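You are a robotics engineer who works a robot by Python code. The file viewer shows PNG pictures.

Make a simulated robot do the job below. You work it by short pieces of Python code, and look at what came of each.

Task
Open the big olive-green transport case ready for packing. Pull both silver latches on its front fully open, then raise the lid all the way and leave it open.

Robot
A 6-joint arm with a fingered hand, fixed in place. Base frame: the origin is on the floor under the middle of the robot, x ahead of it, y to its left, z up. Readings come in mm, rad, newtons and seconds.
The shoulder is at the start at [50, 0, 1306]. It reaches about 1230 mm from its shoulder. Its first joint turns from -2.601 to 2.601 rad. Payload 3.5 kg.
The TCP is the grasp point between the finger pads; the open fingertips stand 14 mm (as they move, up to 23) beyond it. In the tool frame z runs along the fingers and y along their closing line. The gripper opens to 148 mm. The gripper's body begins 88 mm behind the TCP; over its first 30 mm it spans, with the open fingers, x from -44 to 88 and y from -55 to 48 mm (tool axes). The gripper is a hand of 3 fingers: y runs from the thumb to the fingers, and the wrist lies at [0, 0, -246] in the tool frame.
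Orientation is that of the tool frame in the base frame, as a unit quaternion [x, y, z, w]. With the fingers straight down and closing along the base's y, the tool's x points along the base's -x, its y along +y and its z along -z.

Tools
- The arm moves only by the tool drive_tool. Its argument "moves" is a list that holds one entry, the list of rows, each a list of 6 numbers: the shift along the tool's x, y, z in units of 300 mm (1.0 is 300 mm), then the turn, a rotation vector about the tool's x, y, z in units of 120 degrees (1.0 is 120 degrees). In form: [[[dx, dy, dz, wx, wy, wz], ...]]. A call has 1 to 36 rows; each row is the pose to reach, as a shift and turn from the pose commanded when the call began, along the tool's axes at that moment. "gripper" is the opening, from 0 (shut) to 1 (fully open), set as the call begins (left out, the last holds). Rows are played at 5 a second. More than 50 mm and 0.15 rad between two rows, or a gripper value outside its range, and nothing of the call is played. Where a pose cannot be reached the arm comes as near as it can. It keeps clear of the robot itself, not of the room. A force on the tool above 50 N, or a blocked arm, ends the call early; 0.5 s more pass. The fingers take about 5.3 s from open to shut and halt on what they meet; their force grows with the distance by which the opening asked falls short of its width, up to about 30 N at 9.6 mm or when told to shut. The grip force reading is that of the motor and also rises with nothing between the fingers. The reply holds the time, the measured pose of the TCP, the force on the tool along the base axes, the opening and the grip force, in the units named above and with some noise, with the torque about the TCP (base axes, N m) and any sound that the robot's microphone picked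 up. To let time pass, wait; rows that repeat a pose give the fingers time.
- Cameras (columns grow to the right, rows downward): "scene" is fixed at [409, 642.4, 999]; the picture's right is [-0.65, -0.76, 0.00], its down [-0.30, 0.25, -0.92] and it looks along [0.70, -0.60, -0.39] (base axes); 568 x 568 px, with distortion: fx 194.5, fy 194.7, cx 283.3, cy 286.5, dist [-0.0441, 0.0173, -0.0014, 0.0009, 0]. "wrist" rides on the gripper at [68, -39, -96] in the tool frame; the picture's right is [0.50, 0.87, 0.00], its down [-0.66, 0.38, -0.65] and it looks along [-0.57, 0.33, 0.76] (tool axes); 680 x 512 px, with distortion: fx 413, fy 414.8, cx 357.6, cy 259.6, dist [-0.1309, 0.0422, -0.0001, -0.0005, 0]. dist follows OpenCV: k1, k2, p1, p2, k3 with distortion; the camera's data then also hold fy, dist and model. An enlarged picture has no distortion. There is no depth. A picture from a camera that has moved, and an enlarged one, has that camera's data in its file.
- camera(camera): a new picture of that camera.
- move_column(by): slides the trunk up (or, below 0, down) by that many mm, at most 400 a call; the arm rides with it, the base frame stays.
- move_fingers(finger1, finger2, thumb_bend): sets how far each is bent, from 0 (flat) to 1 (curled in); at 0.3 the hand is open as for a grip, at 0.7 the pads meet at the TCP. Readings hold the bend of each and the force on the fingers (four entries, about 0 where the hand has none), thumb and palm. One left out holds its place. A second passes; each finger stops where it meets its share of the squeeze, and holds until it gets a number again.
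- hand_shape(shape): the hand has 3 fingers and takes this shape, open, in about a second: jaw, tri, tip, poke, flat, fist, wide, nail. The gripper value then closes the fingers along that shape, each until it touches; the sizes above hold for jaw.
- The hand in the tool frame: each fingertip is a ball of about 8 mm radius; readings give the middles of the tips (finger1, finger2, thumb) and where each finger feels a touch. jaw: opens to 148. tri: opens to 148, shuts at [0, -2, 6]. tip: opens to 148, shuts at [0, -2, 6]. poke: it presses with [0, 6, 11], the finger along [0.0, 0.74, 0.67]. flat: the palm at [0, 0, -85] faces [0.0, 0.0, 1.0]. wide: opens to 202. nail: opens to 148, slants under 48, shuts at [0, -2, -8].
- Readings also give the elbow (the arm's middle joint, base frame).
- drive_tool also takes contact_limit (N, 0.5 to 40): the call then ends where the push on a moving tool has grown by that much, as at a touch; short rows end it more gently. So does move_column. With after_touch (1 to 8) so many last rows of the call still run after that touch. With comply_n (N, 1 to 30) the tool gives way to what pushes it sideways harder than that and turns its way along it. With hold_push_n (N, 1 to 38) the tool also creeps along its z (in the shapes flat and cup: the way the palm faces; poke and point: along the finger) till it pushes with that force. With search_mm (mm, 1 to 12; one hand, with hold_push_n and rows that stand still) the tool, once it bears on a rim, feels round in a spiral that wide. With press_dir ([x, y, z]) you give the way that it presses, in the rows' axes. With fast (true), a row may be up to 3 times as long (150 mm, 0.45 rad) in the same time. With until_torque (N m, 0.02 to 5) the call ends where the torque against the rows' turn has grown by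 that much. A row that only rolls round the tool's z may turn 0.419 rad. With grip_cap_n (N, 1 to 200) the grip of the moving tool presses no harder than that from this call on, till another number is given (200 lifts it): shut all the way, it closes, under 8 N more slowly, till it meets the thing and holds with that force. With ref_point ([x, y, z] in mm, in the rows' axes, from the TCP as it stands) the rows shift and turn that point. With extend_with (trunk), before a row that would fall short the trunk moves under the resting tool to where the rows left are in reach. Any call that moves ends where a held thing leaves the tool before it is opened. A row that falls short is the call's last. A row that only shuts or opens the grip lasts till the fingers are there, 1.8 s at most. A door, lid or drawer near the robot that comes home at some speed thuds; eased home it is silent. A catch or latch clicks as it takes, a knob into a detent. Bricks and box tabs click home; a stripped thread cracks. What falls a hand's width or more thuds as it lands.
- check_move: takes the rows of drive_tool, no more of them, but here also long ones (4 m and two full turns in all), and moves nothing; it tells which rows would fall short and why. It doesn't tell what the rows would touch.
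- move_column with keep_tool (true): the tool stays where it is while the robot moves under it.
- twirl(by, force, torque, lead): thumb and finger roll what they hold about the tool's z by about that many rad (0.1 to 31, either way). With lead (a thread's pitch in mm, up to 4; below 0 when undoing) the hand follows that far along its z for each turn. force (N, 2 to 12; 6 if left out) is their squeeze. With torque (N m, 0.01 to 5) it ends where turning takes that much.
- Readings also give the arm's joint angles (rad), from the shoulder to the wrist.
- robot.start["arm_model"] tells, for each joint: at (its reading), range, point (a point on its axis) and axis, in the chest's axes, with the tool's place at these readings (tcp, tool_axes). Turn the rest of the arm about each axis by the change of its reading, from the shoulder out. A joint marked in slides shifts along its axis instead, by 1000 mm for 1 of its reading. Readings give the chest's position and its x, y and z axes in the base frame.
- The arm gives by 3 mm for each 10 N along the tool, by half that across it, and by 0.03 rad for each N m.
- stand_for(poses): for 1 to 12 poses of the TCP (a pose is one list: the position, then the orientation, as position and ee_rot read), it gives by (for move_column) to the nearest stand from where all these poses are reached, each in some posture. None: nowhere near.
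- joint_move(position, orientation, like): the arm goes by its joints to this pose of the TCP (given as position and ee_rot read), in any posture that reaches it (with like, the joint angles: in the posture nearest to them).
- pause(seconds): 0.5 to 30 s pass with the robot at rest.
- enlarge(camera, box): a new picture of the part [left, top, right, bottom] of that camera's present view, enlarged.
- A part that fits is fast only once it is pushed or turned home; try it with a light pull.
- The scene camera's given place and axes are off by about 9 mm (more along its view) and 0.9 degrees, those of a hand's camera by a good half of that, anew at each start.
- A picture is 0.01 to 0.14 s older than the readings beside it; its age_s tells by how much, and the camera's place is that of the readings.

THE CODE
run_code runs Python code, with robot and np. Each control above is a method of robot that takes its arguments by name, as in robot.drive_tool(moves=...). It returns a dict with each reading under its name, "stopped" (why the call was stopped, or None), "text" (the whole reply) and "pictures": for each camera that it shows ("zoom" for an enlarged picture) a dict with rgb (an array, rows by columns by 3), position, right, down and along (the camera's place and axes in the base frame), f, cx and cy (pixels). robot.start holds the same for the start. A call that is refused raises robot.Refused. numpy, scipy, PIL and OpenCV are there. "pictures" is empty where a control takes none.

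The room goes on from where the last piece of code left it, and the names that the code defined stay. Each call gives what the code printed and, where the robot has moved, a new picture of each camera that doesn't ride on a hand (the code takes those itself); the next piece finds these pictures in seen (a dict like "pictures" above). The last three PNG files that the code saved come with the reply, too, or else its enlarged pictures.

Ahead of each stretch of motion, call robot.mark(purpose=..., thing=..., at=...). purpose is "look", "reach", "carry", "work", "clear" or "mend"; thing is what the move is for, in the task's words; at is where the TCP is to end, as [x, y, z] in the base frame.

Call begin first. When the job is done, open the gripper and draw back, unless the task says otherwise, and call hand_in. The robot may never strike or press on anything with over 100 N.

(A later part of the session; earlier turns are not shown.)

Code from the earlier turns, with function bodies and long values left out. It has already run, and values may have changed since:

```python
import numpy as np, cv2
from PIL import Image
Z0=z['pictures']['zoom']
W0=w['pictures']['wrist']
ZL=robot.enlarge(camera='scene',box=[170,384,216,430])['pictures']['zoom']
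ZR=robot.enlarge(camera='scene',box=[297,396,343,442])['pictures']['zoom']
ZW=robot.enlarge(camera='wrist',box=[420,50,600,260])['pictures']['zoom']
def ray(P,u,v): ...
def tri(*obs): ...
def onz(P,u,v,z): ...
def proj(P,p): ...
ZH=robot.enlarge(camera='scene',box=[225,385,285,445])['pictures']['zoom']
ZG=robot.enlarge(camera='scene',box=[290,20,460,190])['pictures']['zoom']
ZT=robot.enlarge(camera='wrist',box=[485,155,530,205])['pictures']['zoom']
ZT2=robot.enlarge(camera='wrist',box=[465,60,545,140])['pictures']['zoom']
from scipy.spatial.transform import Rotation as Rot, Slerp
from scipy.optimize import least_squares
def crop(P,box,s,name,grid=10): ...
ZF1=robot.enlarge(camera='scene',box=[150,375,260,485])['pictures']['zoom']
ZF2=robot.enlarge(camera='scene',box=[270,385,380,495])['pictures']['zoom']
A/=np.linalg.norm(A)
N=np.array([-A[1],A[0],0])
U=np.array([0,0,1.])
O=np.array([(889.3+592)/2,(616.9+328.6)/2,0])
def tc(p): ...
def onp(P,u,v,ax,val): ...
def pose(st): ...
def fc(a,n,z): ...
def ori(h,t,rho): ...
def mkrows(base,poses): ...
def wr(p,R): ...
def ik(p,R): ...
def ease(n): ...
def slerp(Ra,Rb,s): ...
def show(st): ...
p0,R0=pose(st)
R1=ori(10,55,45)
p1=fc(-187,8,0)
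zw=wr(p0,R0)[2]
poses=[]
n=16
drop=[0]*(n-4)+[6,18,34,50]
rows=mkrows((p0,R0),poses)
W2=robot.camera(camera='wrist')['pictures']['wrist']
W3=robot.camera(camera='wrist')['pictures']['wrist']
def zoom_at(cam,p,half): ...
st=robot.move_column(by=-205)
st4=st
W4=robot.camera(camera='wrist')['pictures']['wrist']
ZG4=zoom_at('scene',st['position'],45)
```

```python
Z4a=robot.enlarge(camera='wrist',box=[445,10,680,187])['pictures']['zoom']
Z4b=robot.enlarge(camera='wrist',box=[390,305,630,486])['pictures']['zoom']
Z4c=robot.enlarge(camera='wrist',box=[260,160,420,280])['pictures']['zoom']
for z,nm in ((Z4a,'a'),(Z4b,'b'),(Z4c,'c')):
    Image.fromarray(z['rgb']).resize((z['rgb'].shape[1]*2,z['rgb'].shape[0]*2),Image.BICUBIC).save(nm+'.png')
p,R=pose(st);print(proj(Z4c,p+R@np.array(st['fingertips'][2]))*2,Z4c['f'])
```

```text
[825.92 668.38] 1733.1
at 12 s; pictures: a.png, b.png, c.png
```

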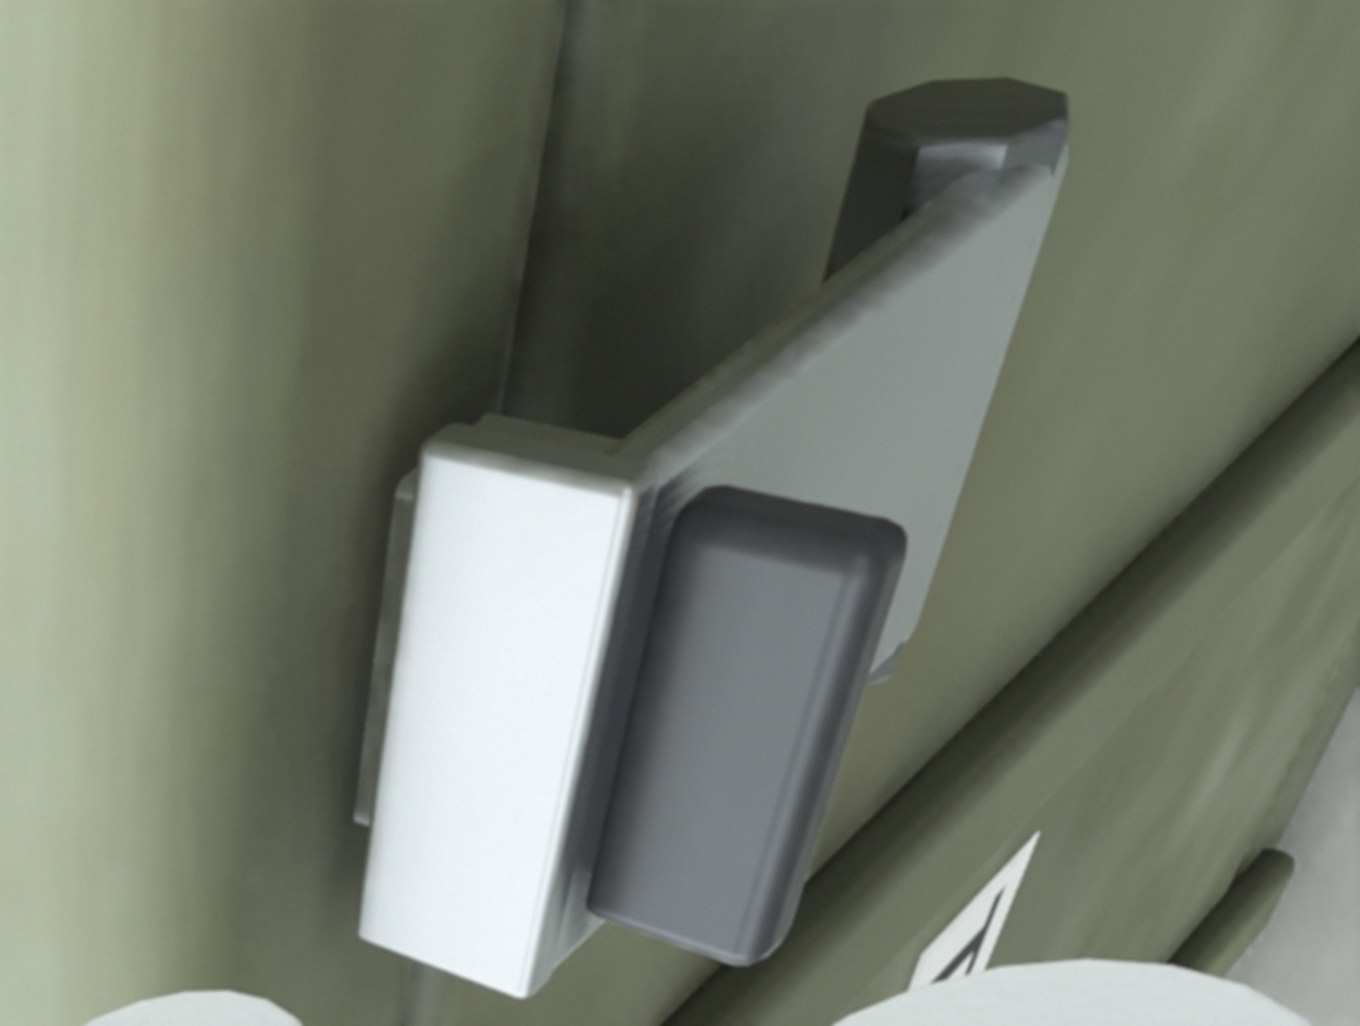

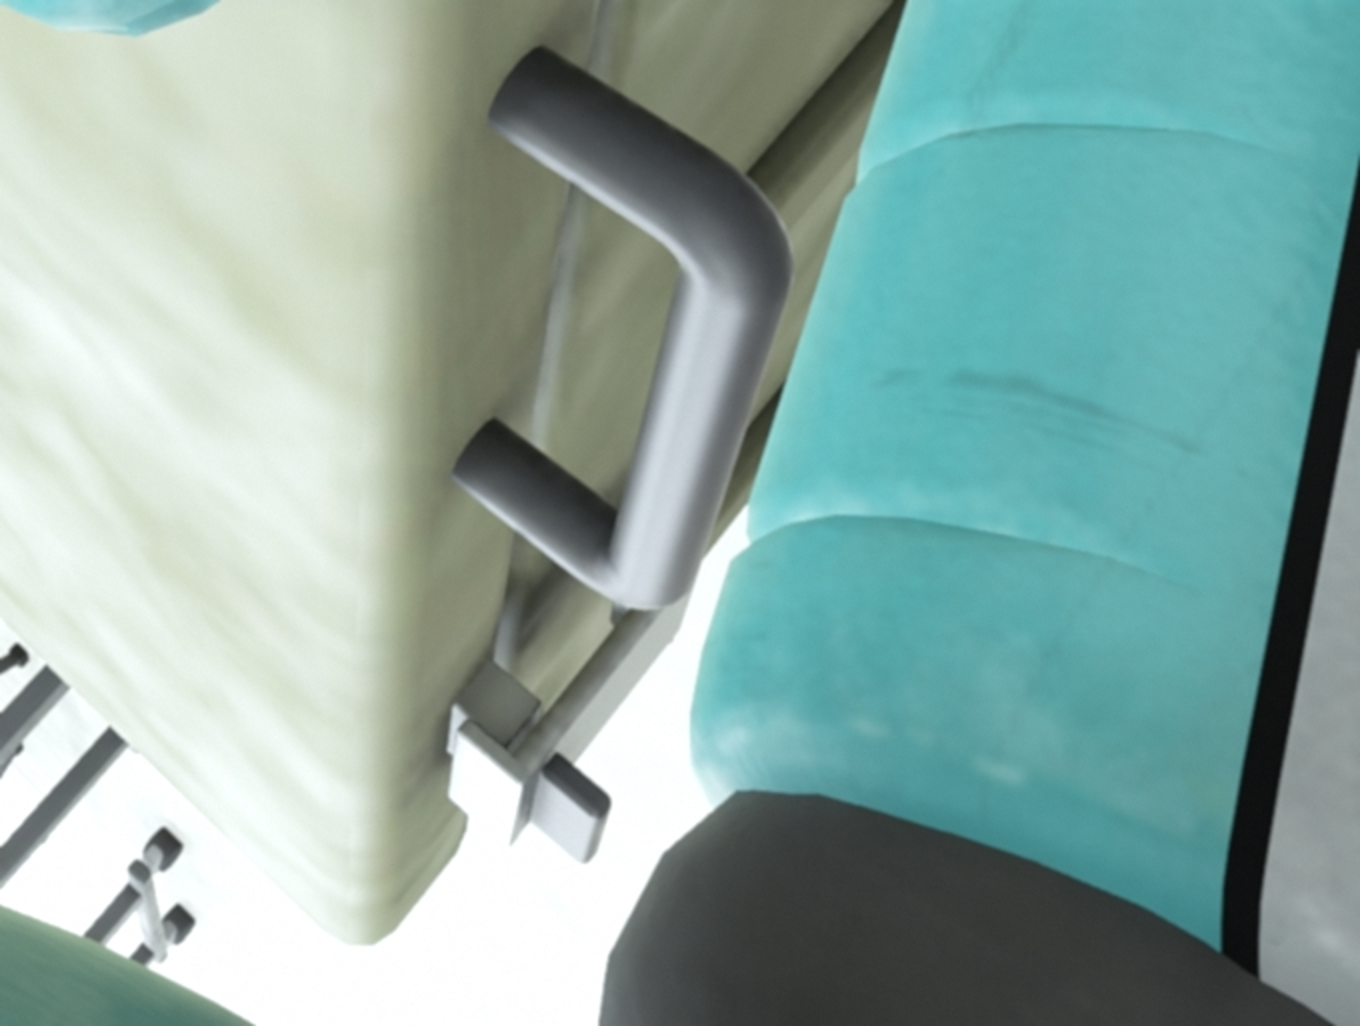

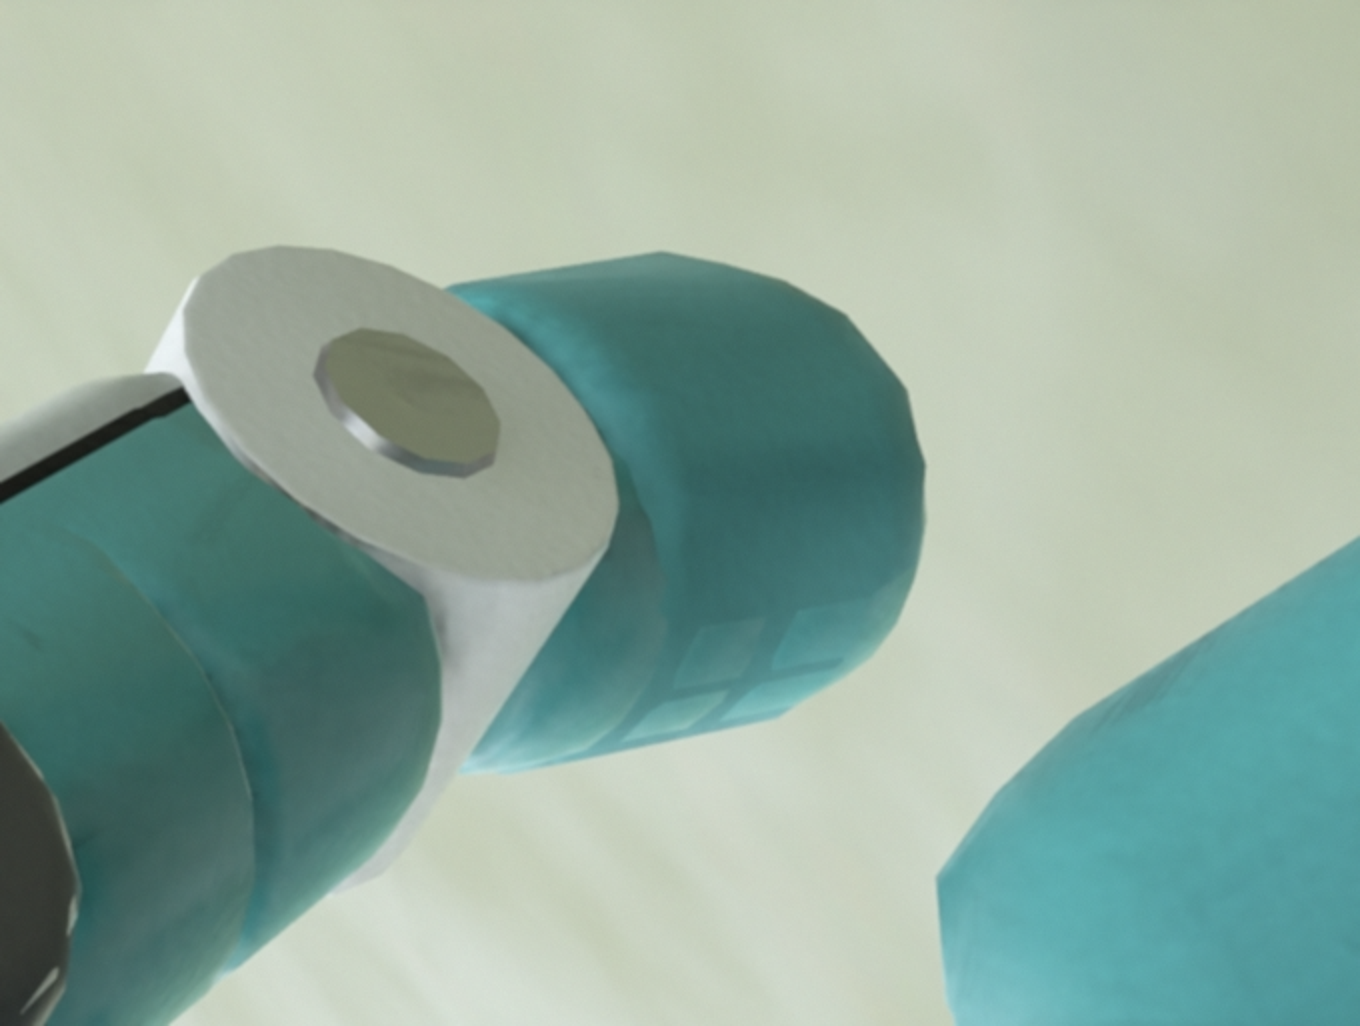

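```python
def corr(P,e):
    Q=dict(P);M=np.column_stack([P['right'],P['down'],P['along']])
    Q['position']=np.array(P['position'])+M@e[:3];M=M@Rot.from_rotvec(e[3:]).as_matrix()
    Q['right'],Q['down'],Q['along']=M.T;return Q
def is_scene(P): return np.linalg.norm(np.array(P['position'])-[409,642.4,999])<1
par=dict(x=740,y=472,yaw=0.77,zt=468,S=187,w=20,fl=15,hn=-6.5,hz=56,hw=22,ha=51,hn0=-21,hn1=10,hzz=464,pb=60,pn=-1,LW=308,LD=463,LZ=485,BW=307,Bn=-30)
keys=list(par)
obs=[] # (pic,u,v,sigma_px,func)
def ob(P,u,v,s,f): obs.append((P,u,v,s,f))
def L(side,e,inner): return lambda q:(side*q['S']+e*q['w'],-q['fl']*inner,q['zt'])
for P,side,pts,s,k in [(ZL,1,{(1,0):(183,225),(-1,0):(339,241),(1,1):(215,170),(-1,1):(369,184)},1.5,1),
                     (ZR,-1,{(1,0):(199,238),(-1,0):(374,254),(1,1):(197,176),(-1,1):(366,191)},1.5,1),
                     (ZT,1,{(1,0):(353,439),(-1,0):(349,276),(1,1):(279,455),(-1,1):(274,291)},2,1),
                     (Z4a,-1,{(1,0):(526,1000),(-1,0):(634,486),(1,1):(358,937),(-1,1):(421,447)},3,2),
                     (Z4b,1,{(1,0):(510,848),(-1,0):(524,783),(1,1):(447,795),(-1,1):(460,730)},2.5,2)]:
    for (e,i),(u,v) in pts.items(): ob(P,u/k,v/k,s,L(side,e,i))
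ob(Z4a,968/2,111/2,3,lambda q:(-q['S']-q['hw'],q['hn'],q['zt']-q['hz']))
ob(ZL,398,365,2,lambda q:(q['S']-q['hw'],q['hn'],q['zt']-q['hz']))
ob(ZR,173,360,3,lambda q:(-q['S']+q['hw'],q['hn'],q['zt']-q['hz']))
ob(ZH,134,162,3,lambda q:(q['ha'],q['hn0'],q['hzz']));ob(ZH,444,192,3,lambda q:(-q['ha'],q['hn0'],q['hzz']))
ob(Z4b,474/2,446/2,3,lambda q:(q['ha'],q['hn0'],q['hzz']));ob(Z4b,517/2,84/2,3,lambda q:(-q['ha'],q['hn0'],q['hzz']))
ob(ZH,108,254,4,lambda q:(q['ha'],q['hn1'],q['hzz']));ob(ZH,434,288,4,lambda q:(-q['ha'],q['hn1'],q['hzz']))
ob(ZT2,373,421,3,lambda q:(q['ha'],q['hn1'],q['hzz']));ob(ZT2,369,84,3,lambda q:(-q['ha'],q['hn1'],q['hzz']))
ob(ZF1,196,484,3,lambda q:(q['BW'],q['Bn'],0));ob(ZF2,358,532,3,lambda q:(-q['BW'],q['Bn'],0))
BF=lambda q:(q['LW'],-q['LD'],q['LZ'])
ob(Z0,177,55,2,BF);ob(W0,315,278,1.5,BF);ob(W2,470,148,1.5,BF)
ob(Z0,467,71,2,lambda q:(-q['LW'],-q['LD'],q['LZ']))
FF=lambda q:(q['LW'],q['hn0'],q['LZ'])
ob(ZW,308,472,3,FF);ob(ZF1,40,75,5,FF);ob(Z4b,365/2,955/2,6,FF)
ob(ZF2,481,120,5,lambda q:(-q['LW'],q['hn0'],q['LZ']))
wobs=[]
def tipw(s,i): p,R=pose(s);return p+R@np.array(s['fingertips'][i])
wobs+=[(Z4c,345,245,6,tipw(st4,2)),(W4,342,350,3,tipw(st4,1)),(ZG,279,498,3,tipw(robot.start,0)),(ZG,101,519,2,tipw(robot.start,1)),(ZG,268,523,2,tipw(robot.start,2)),
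       (W0,348,366,2,tipw(robot.start,1)),(W0,604,104,4,tipw(robot.start,0)),(W0,85,103,4,tipw(robot.start,2))]
def unpack(x): return x[:6],x[6:12],dict(zip(keys,x[12:]))
def res(x):
    es,ew,q=unpack(x);a=np.array([np.cos(q['yaw']),np.sin(q['yaw']),0]);n=np.array([-a[1],a[0],0]);o=np.array([q['x'],q['y'],0]);r=[]
    for P,u,v,s,f in obs:
        c=f(q);r+=list((proj(corr(P,es if is_scene(P) else ew),o+c[0]*a+c[1]*n+c[2]*U)-[u,v])/s)
    for P,u,v,s,p in wobs: r+=list((proj(corr(P,es if is_scene(P) else ew),p)-[u,v])/s)
    r+=list(es/[7,7,10,.012,.012,.012])+list(ew/[4,4,6,.007,.007,.007])+[(q['Bn']-q['hn0']+2)/3,(q['hw']-q['w']-2)/1]
    return np.array(r)
x0=np.r_[np.zeros(12),[par[k] for k in keys]]
sol=least_squares(res,x0,x_scale='jac',loss='soft_l1');es,ew,q=unpack(sol.x)
sd=np.sqrt(np.diag(np.linalg.inv(sol.jac.T@sol.jac)))
print(es,ew);print({k:(round(q[k],3),round(s,2)) for k,s in zip(keys,sd[12:])});print(res(sol.x).round(1))
```

```text
Traceback (most recent call last):
  File "code12", line 45, in <module>
    sd=np.sqrt(np.diag(np.linalg.inv(sol.jac.T@sol.jac)))
                       ~~~~~~~~~~~~~^^^^^^^^^^^^^^^^^^^
numpy.linalg.LinAlgError: Singular matrix
at 12 s; pictures: none, as the robot has not moved
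```

```python
sd=np.sqrt(np.diag(np.linalg.pinv(sol.jac.T@sol.jac)))
print(es,ew);print({k:(round(float(q[k]),3),round(float(s),2)) for k,s in zip(keys,sd[12:])});print(res(sol.x).round(1))
```

```text
code13:1: RuntimeWarning: invalid value encountered in sqrt
  sd=np.sqrt(np.diag(np.linalg.pinv(sol.jac.T@sol.jac)))
[-1.888  3.525  0.388 -0.02   0.002 -0.011] [ 4.836  6.626 -5.407 -0.003  0.001  0.002]
{'x': (727.062, 1.12), 'y': (478.421, 0.83), 'yaw': (0.781, 0.0), 'zt': (459.918, 0.87), 'S': (185.637, 0.62), 'w': (19.781, 0.13), 'fl': (14.45, 0.2), 'hn': (-6.45, 0.84), 'hz': (57.213, 1.68), 'hw': (21.781, 0.59), 'ha': (49.959, 0.45), 'hn0': (-19.039, 0.49), 'hn1': (10.87, 0.55), 'hzz': (458.06, 0.92), 'pb': (-470.844, 0.0), 'pn': (713.586, nan), 'LW': (303.775, 2.25), 'LD': (447.624, 3.17), 'LZ': (477.531, 2.42), 'BW': (302.935, 1.98), 'Bn': (-22.488, 2.25)}
[ 0.2  0.2 -0.  -0.3  0.6 -0.  -0.7  0.3  0.5 -0.3 -0.2  0.3 -0.3 -0.5  0.1  0.3 -0.3  0.5  0.1 -0.7  0.3  0.2  0.   0.1  0.2  0.3  0.3  0.4 -0.4
  0.2  0.2 -0.8 -0.2 -0.3 -0.4  0.2  0.3 -0.3 -0.5 -0.2 -0.1 -0.  -0.1  0.1 -0.1 -0.   0.4 -0.2  0.  -0.4 -0.1 -0.1 -0.2 -0.1 -0.7  0.3 -1.  -0.2
 -0.3 -0.1 -0.1 -0.5  0.4  0.4  0.4  0.   1.3 -0.1  0.1  0.7 -0.   0.9 -0.1  0.3  0.8 -0.3 -0.5  0.4  0.4  0.9 -0.8  0.8  0.6  0.3 -0.5  0.3  0.3
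  0.2  0.6 -0.8 -0.2  0.3  0.   0.5 -1.5 -1.1  0.5 -0.4 -0.3  0.5  0.  -1.6  0.1 -0.9  1.2  1.7 -0.9 -0.5  0.2  0.3 -0.5 -0. ]
at 12 s; pictures: none, as the robot has not moved
```

```python
A=np.array([np.cos(q['yaw']),np.sin(q['yaw']),0]);N=np.array([-A[1],A[0],0]);O=np.array([q['x'],q['y'],0])
def C(P): return corr(P,es if is_scene(P) else ew)
S=q['S'];ZTOP=q['zt'];HN=q['hn'];HZ=ZTOP-q['hz']
show(st)
def boxedges(lo,hi):
    E=[]
    for ax in range(3):
        o=[i for i in range(3) if i!=ax]
        for i in (0,1):
            for j in (0,1):
                p=[0]*3;p[o[0]]=(lo,hi)[i][o[0]];p[o[1]]=(lo,hi)[j][o[1]];p2=list(p);p[ax]=lo[ax];p2[ax]=hi[ax];E.append((p,p2))
    return E
def lp(side,phi,a,x,z):
    c,s=np.cos(np.radians(phi)),np.sin(np.radians(phi))
    return fc(side*S+a,HN+x*c+z*s,HZ-x*s+z*c)
TAB=([-16,5.5,45],[16,20.5,51])
def drawlatch(P,side,phi,k=1,col=(255,0,0),im=None):
    if im is None: im=cv2.resize(P['rgb'],None,fx=k,fy=k,interpolation=cv2.INTER_CUBIC).copy()
    Q=C(P)
    for lo,hi in (([-19.8,-8,53.5],[19.8,6.45,57.2]),TAB,([-19.8,2,-3],[19.8,5.5,53.5])):
        for p1,p2 in boxedges(lo,hi):
            cv2.line(im,tuple(int(v) for v in proj(Q,lp(side,phi,*p1))*k),tuple(int(v) for v in proj(Q,lp(side,phi,*p2))*k),col,1,cv2.LINE_AA)
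    return im
Image.fromarray(drawlatch(Z4a,-1,0,2)).save('a.png');Image.fromarray(drawlatch(ZL,1,0,2)).save('b.png');Image.fromarray(drawlatch(Z4b,1,0,4)[1100:1800,800:1500]).save('c.png')
```

```text
t 12.2 stopped None 
 tcp [614.8 327.3 538.2] case [-186.117  -28.298  538.2  ] wrist z 701.5 chest [0.6, 0.0, 701.0] 
 F(a,n,z) [-0.354  0.069 -0.1  ] ff [0.0, 0.0, 0.1, 0.0, 0.0, 0.1] tips [[17.3, 8.3, -32.3], [-16.7, 9.8, -33.2], [-0.3, 0.1, 5.9]] 
 thumb [-185.167  -32.713  534.39 ] q [-0.81, 0.0, 0.079, 0.084, -0.843, -1.482, -0.859]
at 12 s; pictures: a.png, b.png, c.png
```

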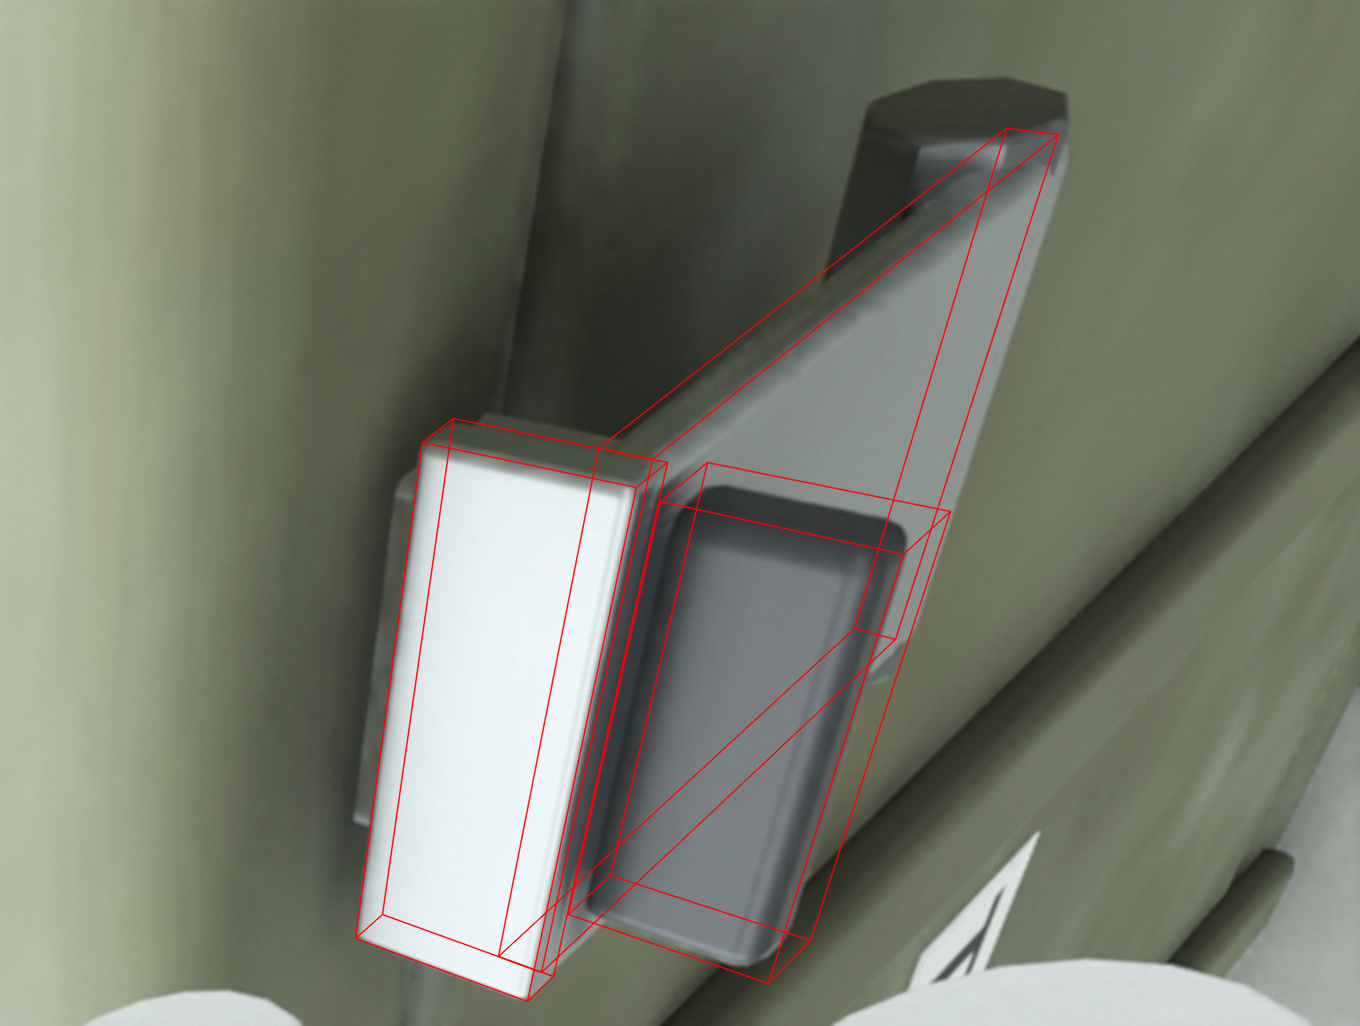

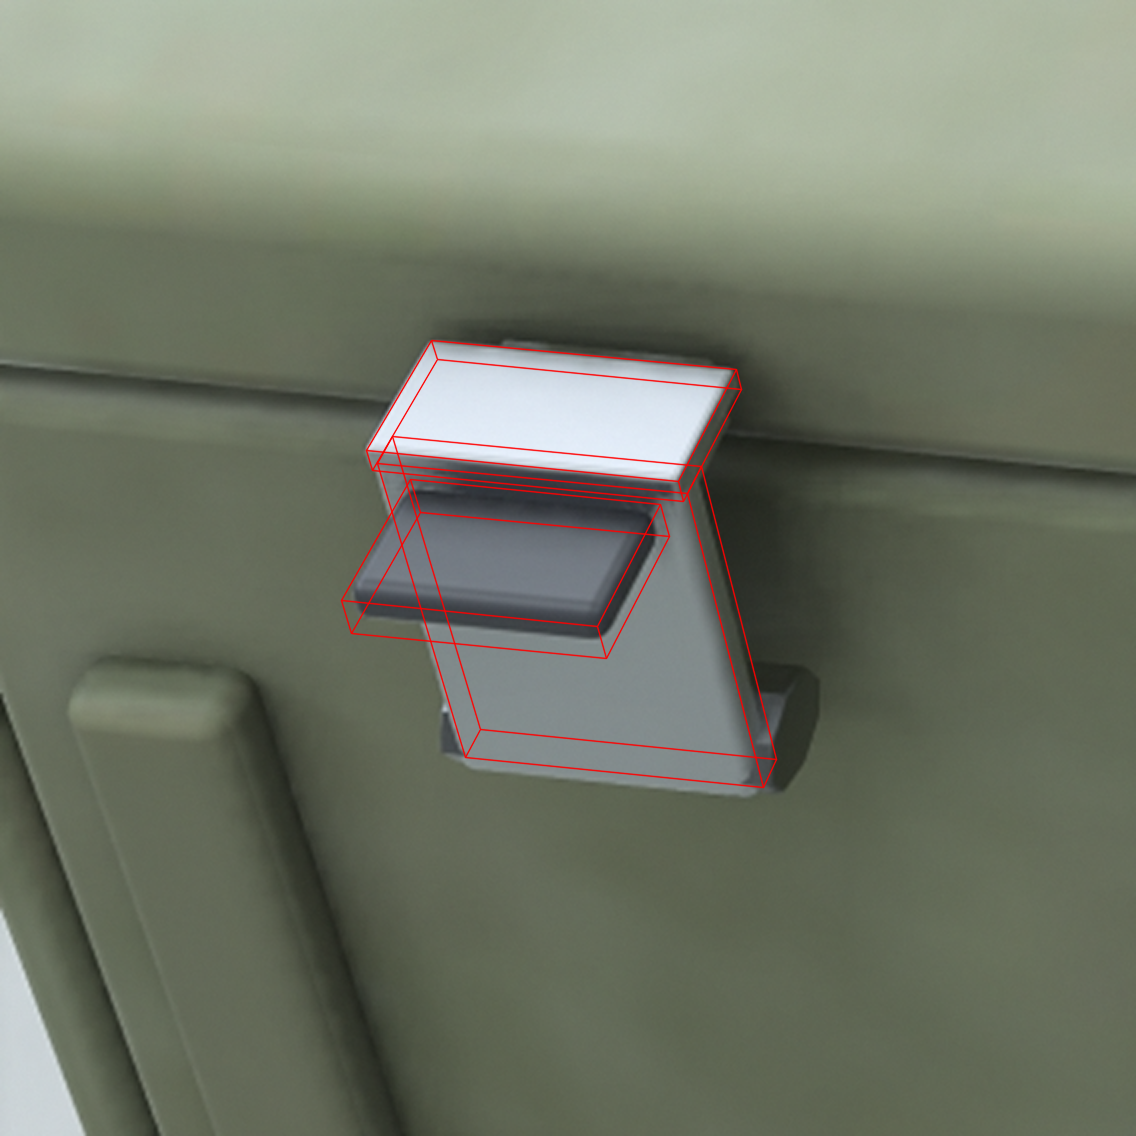

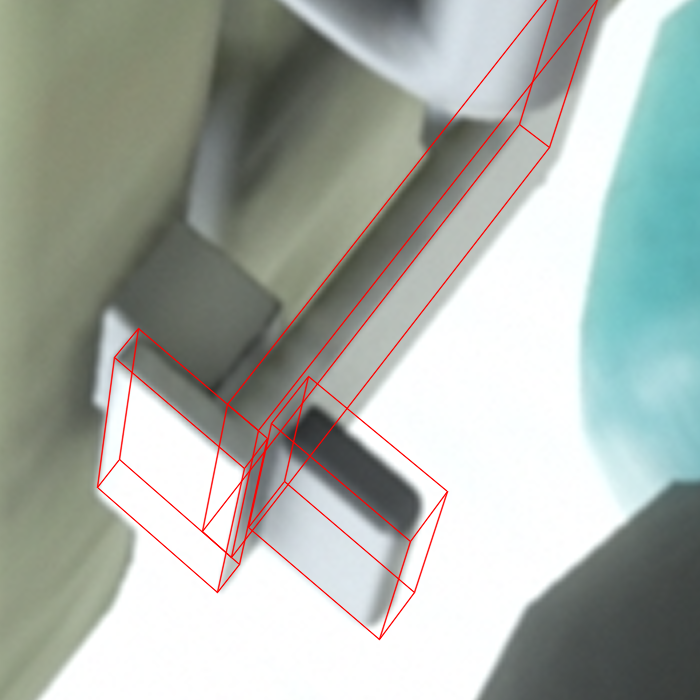

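```python
TAB=([-15,5.5,45.5],[15,19.5,50])
p,R=pose(st4)
def tool_plane(P,u,v,nrm,off,pp=None):
    p,R=pp if pp else pose(st4)
    o,d=ray(C(P),u,v);o=R.T@(o-p);d=R.T@d;nrm=np.array(nrm);return o+d*(off-o@nrm)/(d@nrm)-off*nrm
print('thumb',tool_plane(Z4c,203,203,[1,0,0],8),tool_plane(W4,229,254,[1,0,0],10))
n1=[0.5,-0.866,0]
print('f1',tool_plane(W4,471,204,n1,8),tool_plane(W4,629,210,n1,9))
print('open f1',tool_plane(W0,614,115,n1,8,pose(robot.start)),tool_plane(W0,635,211,n1,9,pose(robot.start)))
```

```text
thumb [  0.    -14.752  -9.902] [  0.    -30.343 -41.322]
f1 [ 34.667  20.015 -27.779] [ 56.187  32.44  -49.288]
open f1 [ 66.366  38.317 -16.877] [ 56.663  32.715 -48.104]
at 12 s; pictures: none, as the robot has not moved
```

```python
TIP=np.array([-0.3,0.1,5.9])
def seg(a,b,r,n=4): return [(np.array(a,float)+(np.array(b,float)-a)*t,r) for t in np.linspace(0,1,n)]
def poke_model():
    M={'shaft':seg([0,-7,-2],[0,-14.8,-9.9],8.5,2),'dj':[(np.array([0,-14.8,-9.9]),12)],'th':seg([0,-22,-25],[0,-30.3,-41.3],13,2)+seg([0,-30,-41],[0,-38,-85],13)}
    for s in (1,-1):
        M['f%d'%s]=seg([17*s,9,-32],[34.7*s,20,-27.8],11,3)+seg([34.7*s,20,-27.8],[56*s,32.4,-49],13,3)+seg([56*s,32.4,-49],[35*s,20,-90],13)
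    M['body']=seg([0,0,-105],[0,0,-246],58,5);M['cam']=[(np.array([74,-43,-106.]),28)]
    return M
def dbox(c,lo,hi): 
    d=np.maximum(np.array(lo)-c,c-np.array(hi));return np.linalg.norm(np.maximum(d,0))+min(d.max(),0)
def clear_latch(p,R,side,phi,M):
    out={}
    c_,s_=np.cos(np.radians(phi)),np.sin(np.radians(phi))
    for k,sp in M.items():
        m=1e9
        for t,r in sp:
            c=tc(p+R@t);x,z=c[1]-HN,c[2]-HZ;l=np.array([c[0]-side*S,x*c_-z*s_,x*s_+z*c_])
            m=min(m,dbox(c,[-304,-448,0],[304,-19,480])-r,dbox(c,[-56,-19,452],[56,17,464])-r,dbox(l,[-20,-8,53],[20,6.5,57.2])-r,dbox(l,[-20,2,-5],[20,6.5,57])-r,dbox(l,*TAB)-r)
        out[k]=round(float(m))
    return out
def ballpos(side,phi,x=16,z=55.5): return lp(side,phi,0,x,z)
def pose_for(b,zw,h,rho,tip=TIP):
    from scipy.optimize import brentq
    t=brentq(lambda t:(ori(h,t,rho)@(tip+[0,0,246]))[2]+zw-b[2],2,170)
    R=ori(h,t,rho);return b-R@tip,R,t
M=poke_model()
for name,t0,hf,rf in [('A',55,lambda f:10+0.15*f,lambda f:55+0.8*f),('B',62,lambda f:15+0.05*f,lambda f:50+0.7*f),('C',65,lambda f:15+0*f,lambda f:45+0.6*f)]:
    zw=461+252*np.cos(np.radians(t0));print(name,zw)
    for phi in (0,20,40,60,80,100,110):
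        p,R,t=pose_for(ballpos(-1,phi,z=58.5),zw,hf(phi),rf(phi));d=R@[0,.68,.73]
        p2,R2,_=pose_for(ballpos(1,phi),zw,hf(phi),rf(phi))
        print(phi,round(t),'psi',round(np.degrees(np.arctan2(-d@N,-d[2]))),'da',round(d@A,2),clear_latch(p,R,-1,phi,M),ik(p,R)[[1,3,4,5]],ik(p2,R2)[1].round())
```

```text
A 605.5412619604637
0 55 psi 20 da 0.61 {'shaft': 7, 'dj': 11, 'th': 25, 'f1': 29, 'f-1': 34, 'body': 54, 'cam': 99} [600.746  -0.959  -1.532  -0.638] 970.0
20 52 psi 25 da 0.73 {'shaft': 5, 'dj': 7, 'th': 20, 'f1': 33, 'f-1': 35, 'body': 57, 'cam': 106} [593.208  -0.914  -1.507  -0.381] 962.0
40 48 psi 31 da 0.8 {'shaft': 3, 'dj': 4, 'th': 17, 'f1': 37, 'f-1': 30, 'body': 53, 'cam': 109} [586.691  -0.834  -1.474  -0.14 ] 956.0
60 42 psi 39 da 0.82 {'shaft': 2, 'dj': 2, 'th': 13, 'f1': 35, 'f-1': 19, 'body': 46, 'cam': 109} [581.991  -0.72   -1.436   0.074] 952.0
80 34 psi 44 da 0.81 {'shaft': 0, 'dj': 0, 'th': 10, 'f1': 28, 'f-1': 10, 'body': 35, 'cam': 106} [581.096  -0.574  -1.404   0.255] 952.0
100 25 psi 45 da 0.75 {'shaft': -2, 'dj': -2, 'th': 3, 'f1': 14, 'f-1': 6, 'body': 28, 'cam': 97} [587.617  -0.397  -1.398   0.396] 958.0
110 19 psi 44 da 0.7 {'shaft': -3, 'dj': -4, 'th': -1, 'f1': 8, 'f-1': 4, 'body': 28, 'cam': 94} [595.531  -0.296  -1.414   0.453] 965.0
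B 579.3068338220445
0 62 psi 22 da 0.62 {'shaft': 7, 'dj': 11, 'th': 25, 'f1': 27, 'f-1': 33, 'body': 52, 'cam': 89} [580.811  -1.08   -1.473  -0.75 ] 950.0
20 60 psi 25 da 0.72 {'shaft': 5, 'dj': 7, 'th': 20, 'f1': 31, 'f-1': 37, 'body': 55, 'cam': 104} [580.668  -1.039  -1.48   -0.507] 949.0
40 56 psi 30 da 0.79 {'shaft': 3, 'dj': 4, 'th': 17, 'f1': 36, 'f-1': 33, 'body': 54, 'cam': 107} [580.704  -0.967  -1.477  -0.274] 948.0
60 50 psi 37 da 0.82 {'shaft': 2, 'dj': 1, 'th': 13, 'f1': 36, 'f-1': 23, 'body': 49, 'cam': 107} [580.698  -0.87   -1.462  -0.057] 949.0
80 44 psi 44 da 0.83 {'shaft': 0, 'dj': 0, 'th': 10, 'f1': 32, 'f-1': 14, 'body': 39, 'cam': 107} [581.13   -0.752  -1.44    0.14 ] 950.0
100 36 psi 50 da 0.8 {'shaft': -1, 'dj': -2, 'th': 6, 'f1': 21, 'f-1': 7, 'body': 30, 'cam': 100} [583.199  -0.619  -1.418   0.313] 953.0
110 33 psi 52 da 0.77 {'shaft': -2, 'dj': -3, 'th': 2, 'f1': 14, 'f-1': 7, 'body': 28, 'cam': 96} [585.278  -0.551  -1.41    0.392] 956.0
C 567.4998019586562
0 65 psi 23 da 0.58 {'shaft': 7, 'dj': 12, 'th': 25, 'f1': 26, 'f-1': 33, 'body': 51, 'cam': 86} [580.179  -1.133  -1.48   -0.828] 949.0
20 63 psi 25 da 0.67 {'shaft': 5, 'dj': 8, 'th': 22, 'f1': 30, 'f-1': 36, 'body': 55, 'cam': 104} [583.894  -1.093  -1.503  -0.611] 951.0
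40 59 psi 28 da 0.74 {'shaft': 3, 'dj': 5, 'th': 18, 'f1': 35, 'f-1': 33, 'body': 55, 'cam': 106} [587.347  -1.025  -1.515  -0.4  ] 954.0
60 54 psi 33 da 0.78 {'shaft': 1, 'dj': 2, 'th': 14, 'f1': 37, 'f-1': 24, 'body': 51, 'cam': 106} [589.969  -0.934  -1.513  -0.2  ] 957.0
80 47 psi 38 da 0.8 {'shaft': 0, 'dj': -1, 'th': 10, 'f1': 33, 'f-1': 15, 'body': 41, 'cam': 106} [591.806  -0.824  -1.498  -0.014] 960.0
100 41 psi 44 da 0.79 {'shaft': -2, 'dj': -3, 'th': 4, 'f1': 24, 'f-1': 8, 'body': 32, 'cam': 100} [593.611  -0.706  -1.478   0.153] 963.0
110 37 psi 46 da 0.78 {'shaft': -3, 'dj': -4, 'th': 1, 'f1': 18, 'f-1': 7, 'body': 29, 'cam': 96} [594.832  -0.646  -1.468   0.231] 965.0
at 12 s; pictures: none, as the robot has not moved
```

```python
def go(poses,base=None,check=True,**kw):
    global st,CMD
    if base is None: base=pose(st)
    rows=mkrows(base,poses)
    if check:
        c=robot.check_move(moves=[rows])
        if 'every row' not in c['text']: print(c['text']);raise Exception('short')
    st=robot.drive_tool(moves=[rows],**kw);CMD=poses[-1];show(st)
    p,R=pose(st);print(' err',tc(p)-tc(CMD[0]),Rot.from_matrix(R@CMD[1].T).as_rotvec())
    return st
def planar(base,p1,R1,n,zw=None):
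    p0,R0=base
    if zw is None: zw=wr(p0,R0)[2]
    out=[]
    for s in ease(n):
        R=slerp(R0,R1,s);p=p0+(p1-p0)*s;p[2]=zw+246*R[2,2];out.append((p,R))
    return out
zw=wr(*pose(st))[2]
R1=ori(15,63.5,50);p1=ballpos(-1,0)-R1@TIP
go(planar(pose(st),p1,R1,6))
dz=469-tipw(st,2)[2];print(dz)
st=robot.move_column(by=float(dz));show(st);st5=st
W5=robot.camera(camera='wrist')['pictures']['wrist']
Z5=robot.enlarge(camera='wrist',box=[260,90,540,300])['pictures']['zoom']
im=drawlatch(Z5,-1,0,2);Image.fromarray(im).save('a.png');Image.fromarray(W5['rgb']).save('b.png')
```

```text
rows 6 max step 17.5 0.07
t 13.9 stopped None 
 tcp [583.3 357.9 592.2] case [-186.947   15.61   592.2  ] wrist z 702.2 chest [0.6, 0.7, 701.5] 
 F(a,n,z) [-0.492 -0.639 -0.3  ] ff [0.1, 0.0, 0.1, 0.0, 0.0, 0.1] tips [[17.3, 8.3, -32.3], [-16.7, 9.8, -33.2], [-0.3, 0.1, 5.9]] 
 thumb [-185.313   10.506  589.711] q [-0.941, 0.0, 0.068, 0.073, -1.105, -1.482, -0.742]
  joints allow a turn about the tool's z of [3.665, -2.269]
 err [0.336 0.958 0.419] [ 0.001  0.    -0.003]
-120.71063491778023
t 15.8 stopped None 
 tcp [582.3 357.2 470.6] case [-188.15    15.817  470.6  ] wrist z 580.4 chest [0.1, 0.6, 580.4] 
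 F(a,n,z) [ 0.638 -0.351 -0.5  ] ff [0.1, 0.0, 0.0, 0.0, 0.0, 0.0] tips [[17.3, 8.3, -32.3], [-16.7, 9.8, -33.2], [-0.3, 0.1, 5.9]] 
 thumb [-186.509   10.713  468.115] q [-0.941, 0.0, 0.068, 0.073, -1.107, -1.482, -0.742]
at 16 s; pictures: scene, a.png, b.png
```

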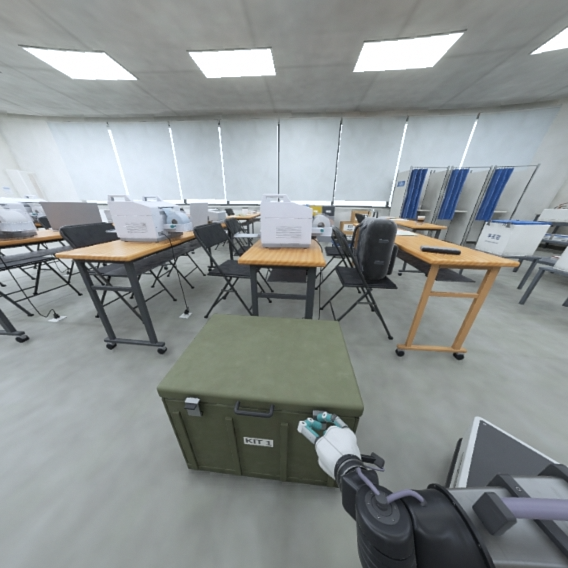

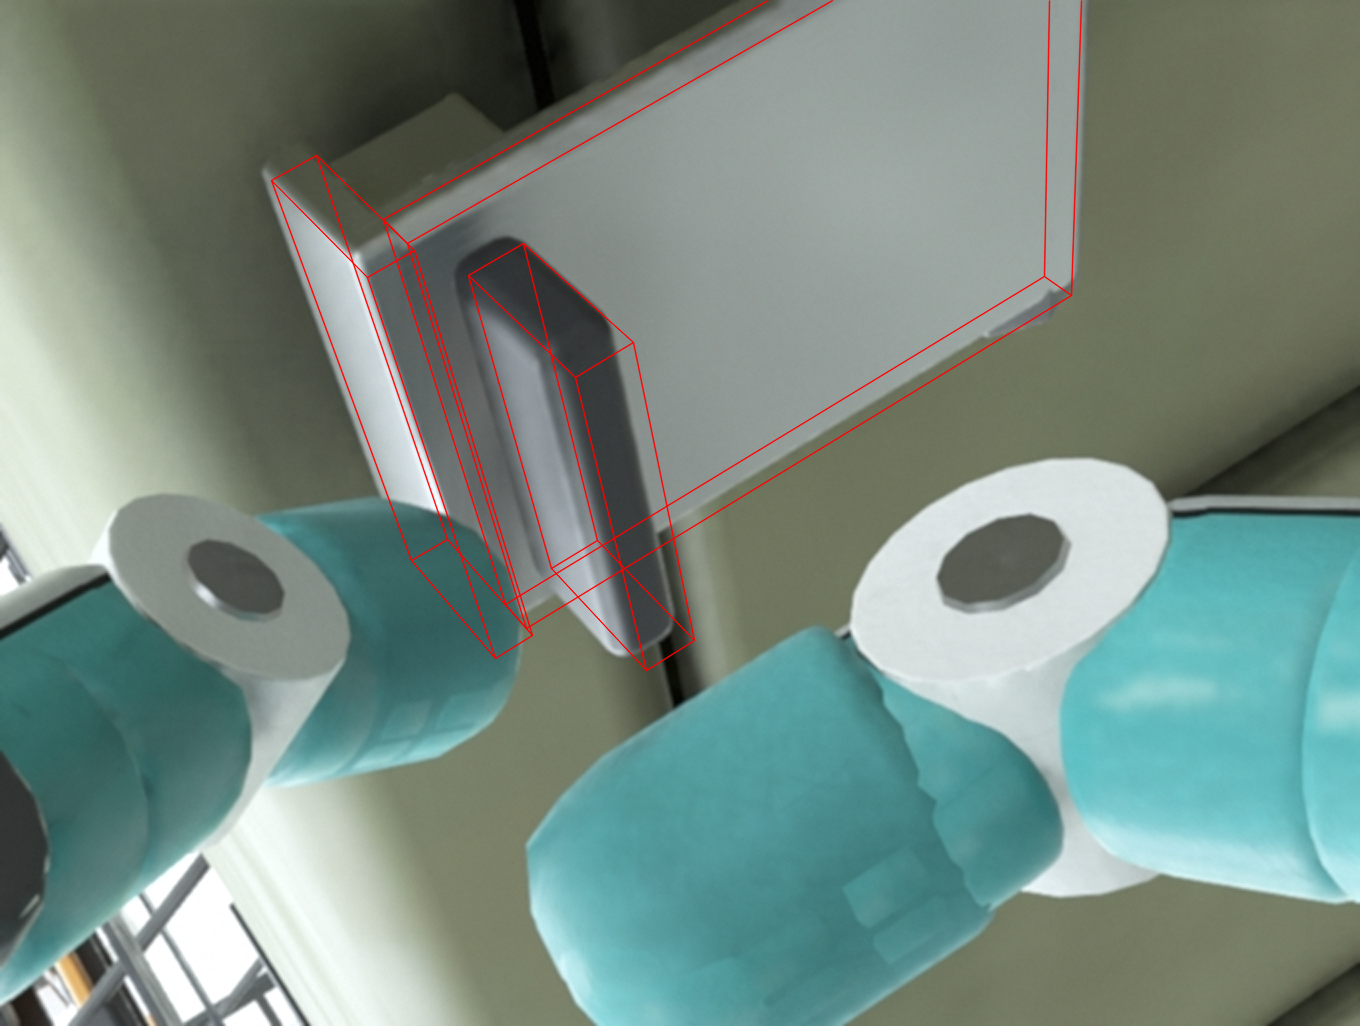

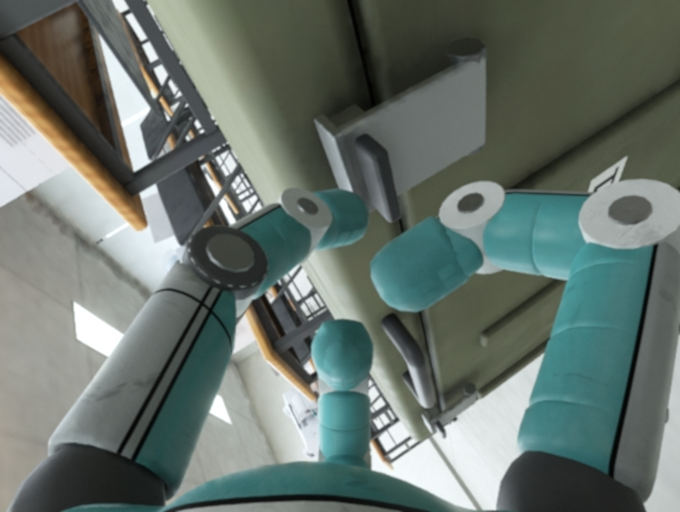

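```python
Z5b=robot.enlarge(camera='wrist',box=[400,20,520,110])['pictures']['zoom']
Z5c=robot.enlarge(camera='wrist',box=[340,305,520,440])['pictures']['zoom']
Image.fromarray(drawlatch(Z5b,-1,0,1)).save('a.png');Image.fromarray(drawlatch(Z5c,1,0,2)).save('b.png')
print(proj(C(Z5b),lp(-1,0,-21.8,0,0)),proj(C(Z5c),lp(1,0,-21.8,0,0))*2)
```

```text
[370.709 187.85 ] [965.122 618.831]
at 16 s; pictures: a.png, b.png
```

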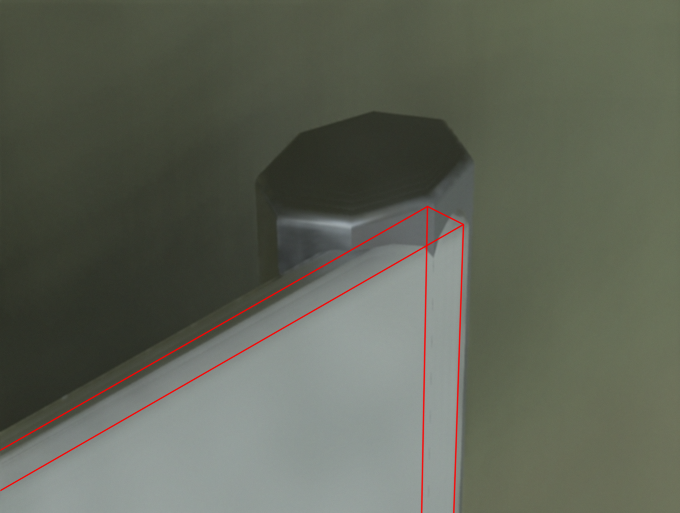

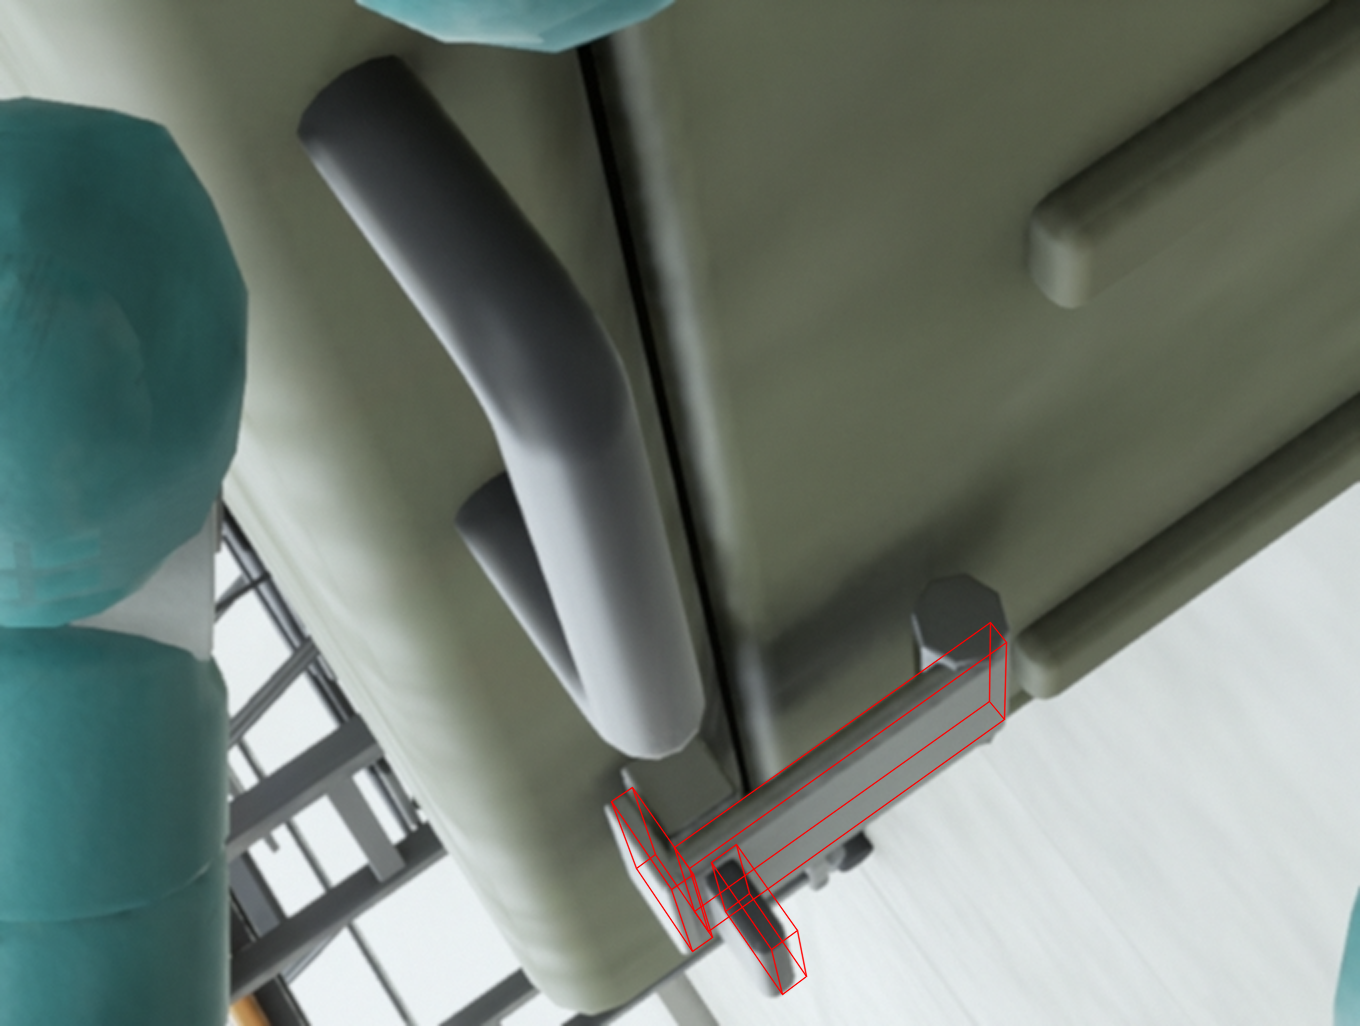

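```python
ob(Z5b,365,168,5,lambda q:(-q['S']-q['hw'],q['hn'],q['zt']-q['hz']))
ob(Z5c,959/2,621/2,2,lambda q:(q['S']-q['hw'],q['hn'],q['zt']-q['hz']))
ob(Z5,260/2,168/2,2,L(-1,-1,1));ob(Z5,352/2,261/2,2,L(-1,-1,0))
ob(Z5c,604/2,806/2,2,L(1,-1,1));ob(Z5c,686/2,957/2,2,L(1,1,0))
ob(Z5c,347/2,94/2,3,lambda q:(-q['ha'],q['hn0'],q['hzz']))
x0=sol.x.copy()
sol=least_squares(lambda x:np.r_[res(x),x[12+14:12+16]*1e-3],x0,x_scale='jac',loss='soft_l1');es,ew,q=unpack(sol.x)
print(es,ew);print({k:round(float(q[k]),3) for k in keys});print(res(sol.x).round(1))
A=np.array([np.cos(q['yaw']),np.sin(q['yaw']),0]);N=np.array([-A[1],A[0],0]);O=np.array([q['x'],q['y'],0])
S=q['S'];ZTOP=q['zt'];HN=q['hn'];HZ=ZTOP-q['hz']
show(st)
Image.fromarray(drawlatch(Z5,-1,0,2)[:800,:1100]).save('a.png')
```

```text
[-1.133  4.303  1.099 -0.018  0.001 -0.012] [ 4.522  6.595 -4.536 -0.003  0.002 -0.001]
{'x': 726.558, 'y': 477.414, 'yaw': 0.783, 'zt': 460.462, 'S': 185.208, 'w': 19.785, 'fl': 14.416, 'hn': -6.687, 'hz': 57.364, 'hw': 21.708, 'ha': 49.976, 'hn0': -19.329, 'hn1': 10.692, 'hzz': 458.365, 'pb': -0.0, 'pn': -0.0, 'LW': 303.514, 'LD': 447.388, 'LZ': 477.513, 'BW': 302.734, 'Bn': -23.567}
[ 0.1  0.2  0.1 -0.3  0.5  0.  -0.5  0.4  0.3 -0.4 -0.1  0.3 -0.5 -0.5  0.2  0.3 -0.2  0.6  0.2 -0.8  0.4  0.3  0.1 -0.1 -0.2 -0.5  0.1 -1.4 -0.9
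 -0.6 -0.2 -2.5 -0.9  0.5 -1.1  1.  -0.4  0.5 -1.2  0.5 -0.3 -1.6  0.   0.1 -0.2 -0.1  0.4 -0.3  0.3 -0.5 -0.8 -0.1 -0.9 -0.6 -0.7  0.3 -0.8 -0.2
 -0.4 -0.1 -0.1 -0.8  0.3  0.5  0.3  0.   1.2 -0.  -0.1  0.6  0.1  1.  -0.1  0.5  0.6 -0.3 -0.6  0.4  0.1  1.1 -0.7  0.8  0.1  1.2  0.1 -0.2  0.3
  0.5  1.   1.3  0.1 -0.1 -0.2 -0.3  1.2  0.9  0.9  0.3 -0.4  0.6  0.3  0.   0.6 -1.  -0.1  0.3 -0.   0.9 -0.8 -1.1  0.2 -0.8 -0.2  0.6  0.1 -1.5
  0.1 -1.   1.1  1.6 -0.8 -0.4  0.3 -0.1 -0.7 -0.1]
t 15.8 stopped None 
 tcp [582.3 357.2 470.6] case [-187.058   16.463  470.6  ] wrist z 580.4 chest [0.1, 0.6, 580.4] 
 F(a,n,z) [ 0.637 -0.352 -0.5  ] ff [0.1, 0.0, 0.0, 0.0, 0.0, 0.0] tips [[17.3, 8.3, -32.3], [-16.7, 9.8, -33.2], [-0.3, 0.1, 5.9]] 
 thumb [-185.425   11.357  468.115] q [-0.941, 0.0, 0.068, 0.073, -1.107, -1.482, -0.742]
at 16 s; pictures: a.png
```

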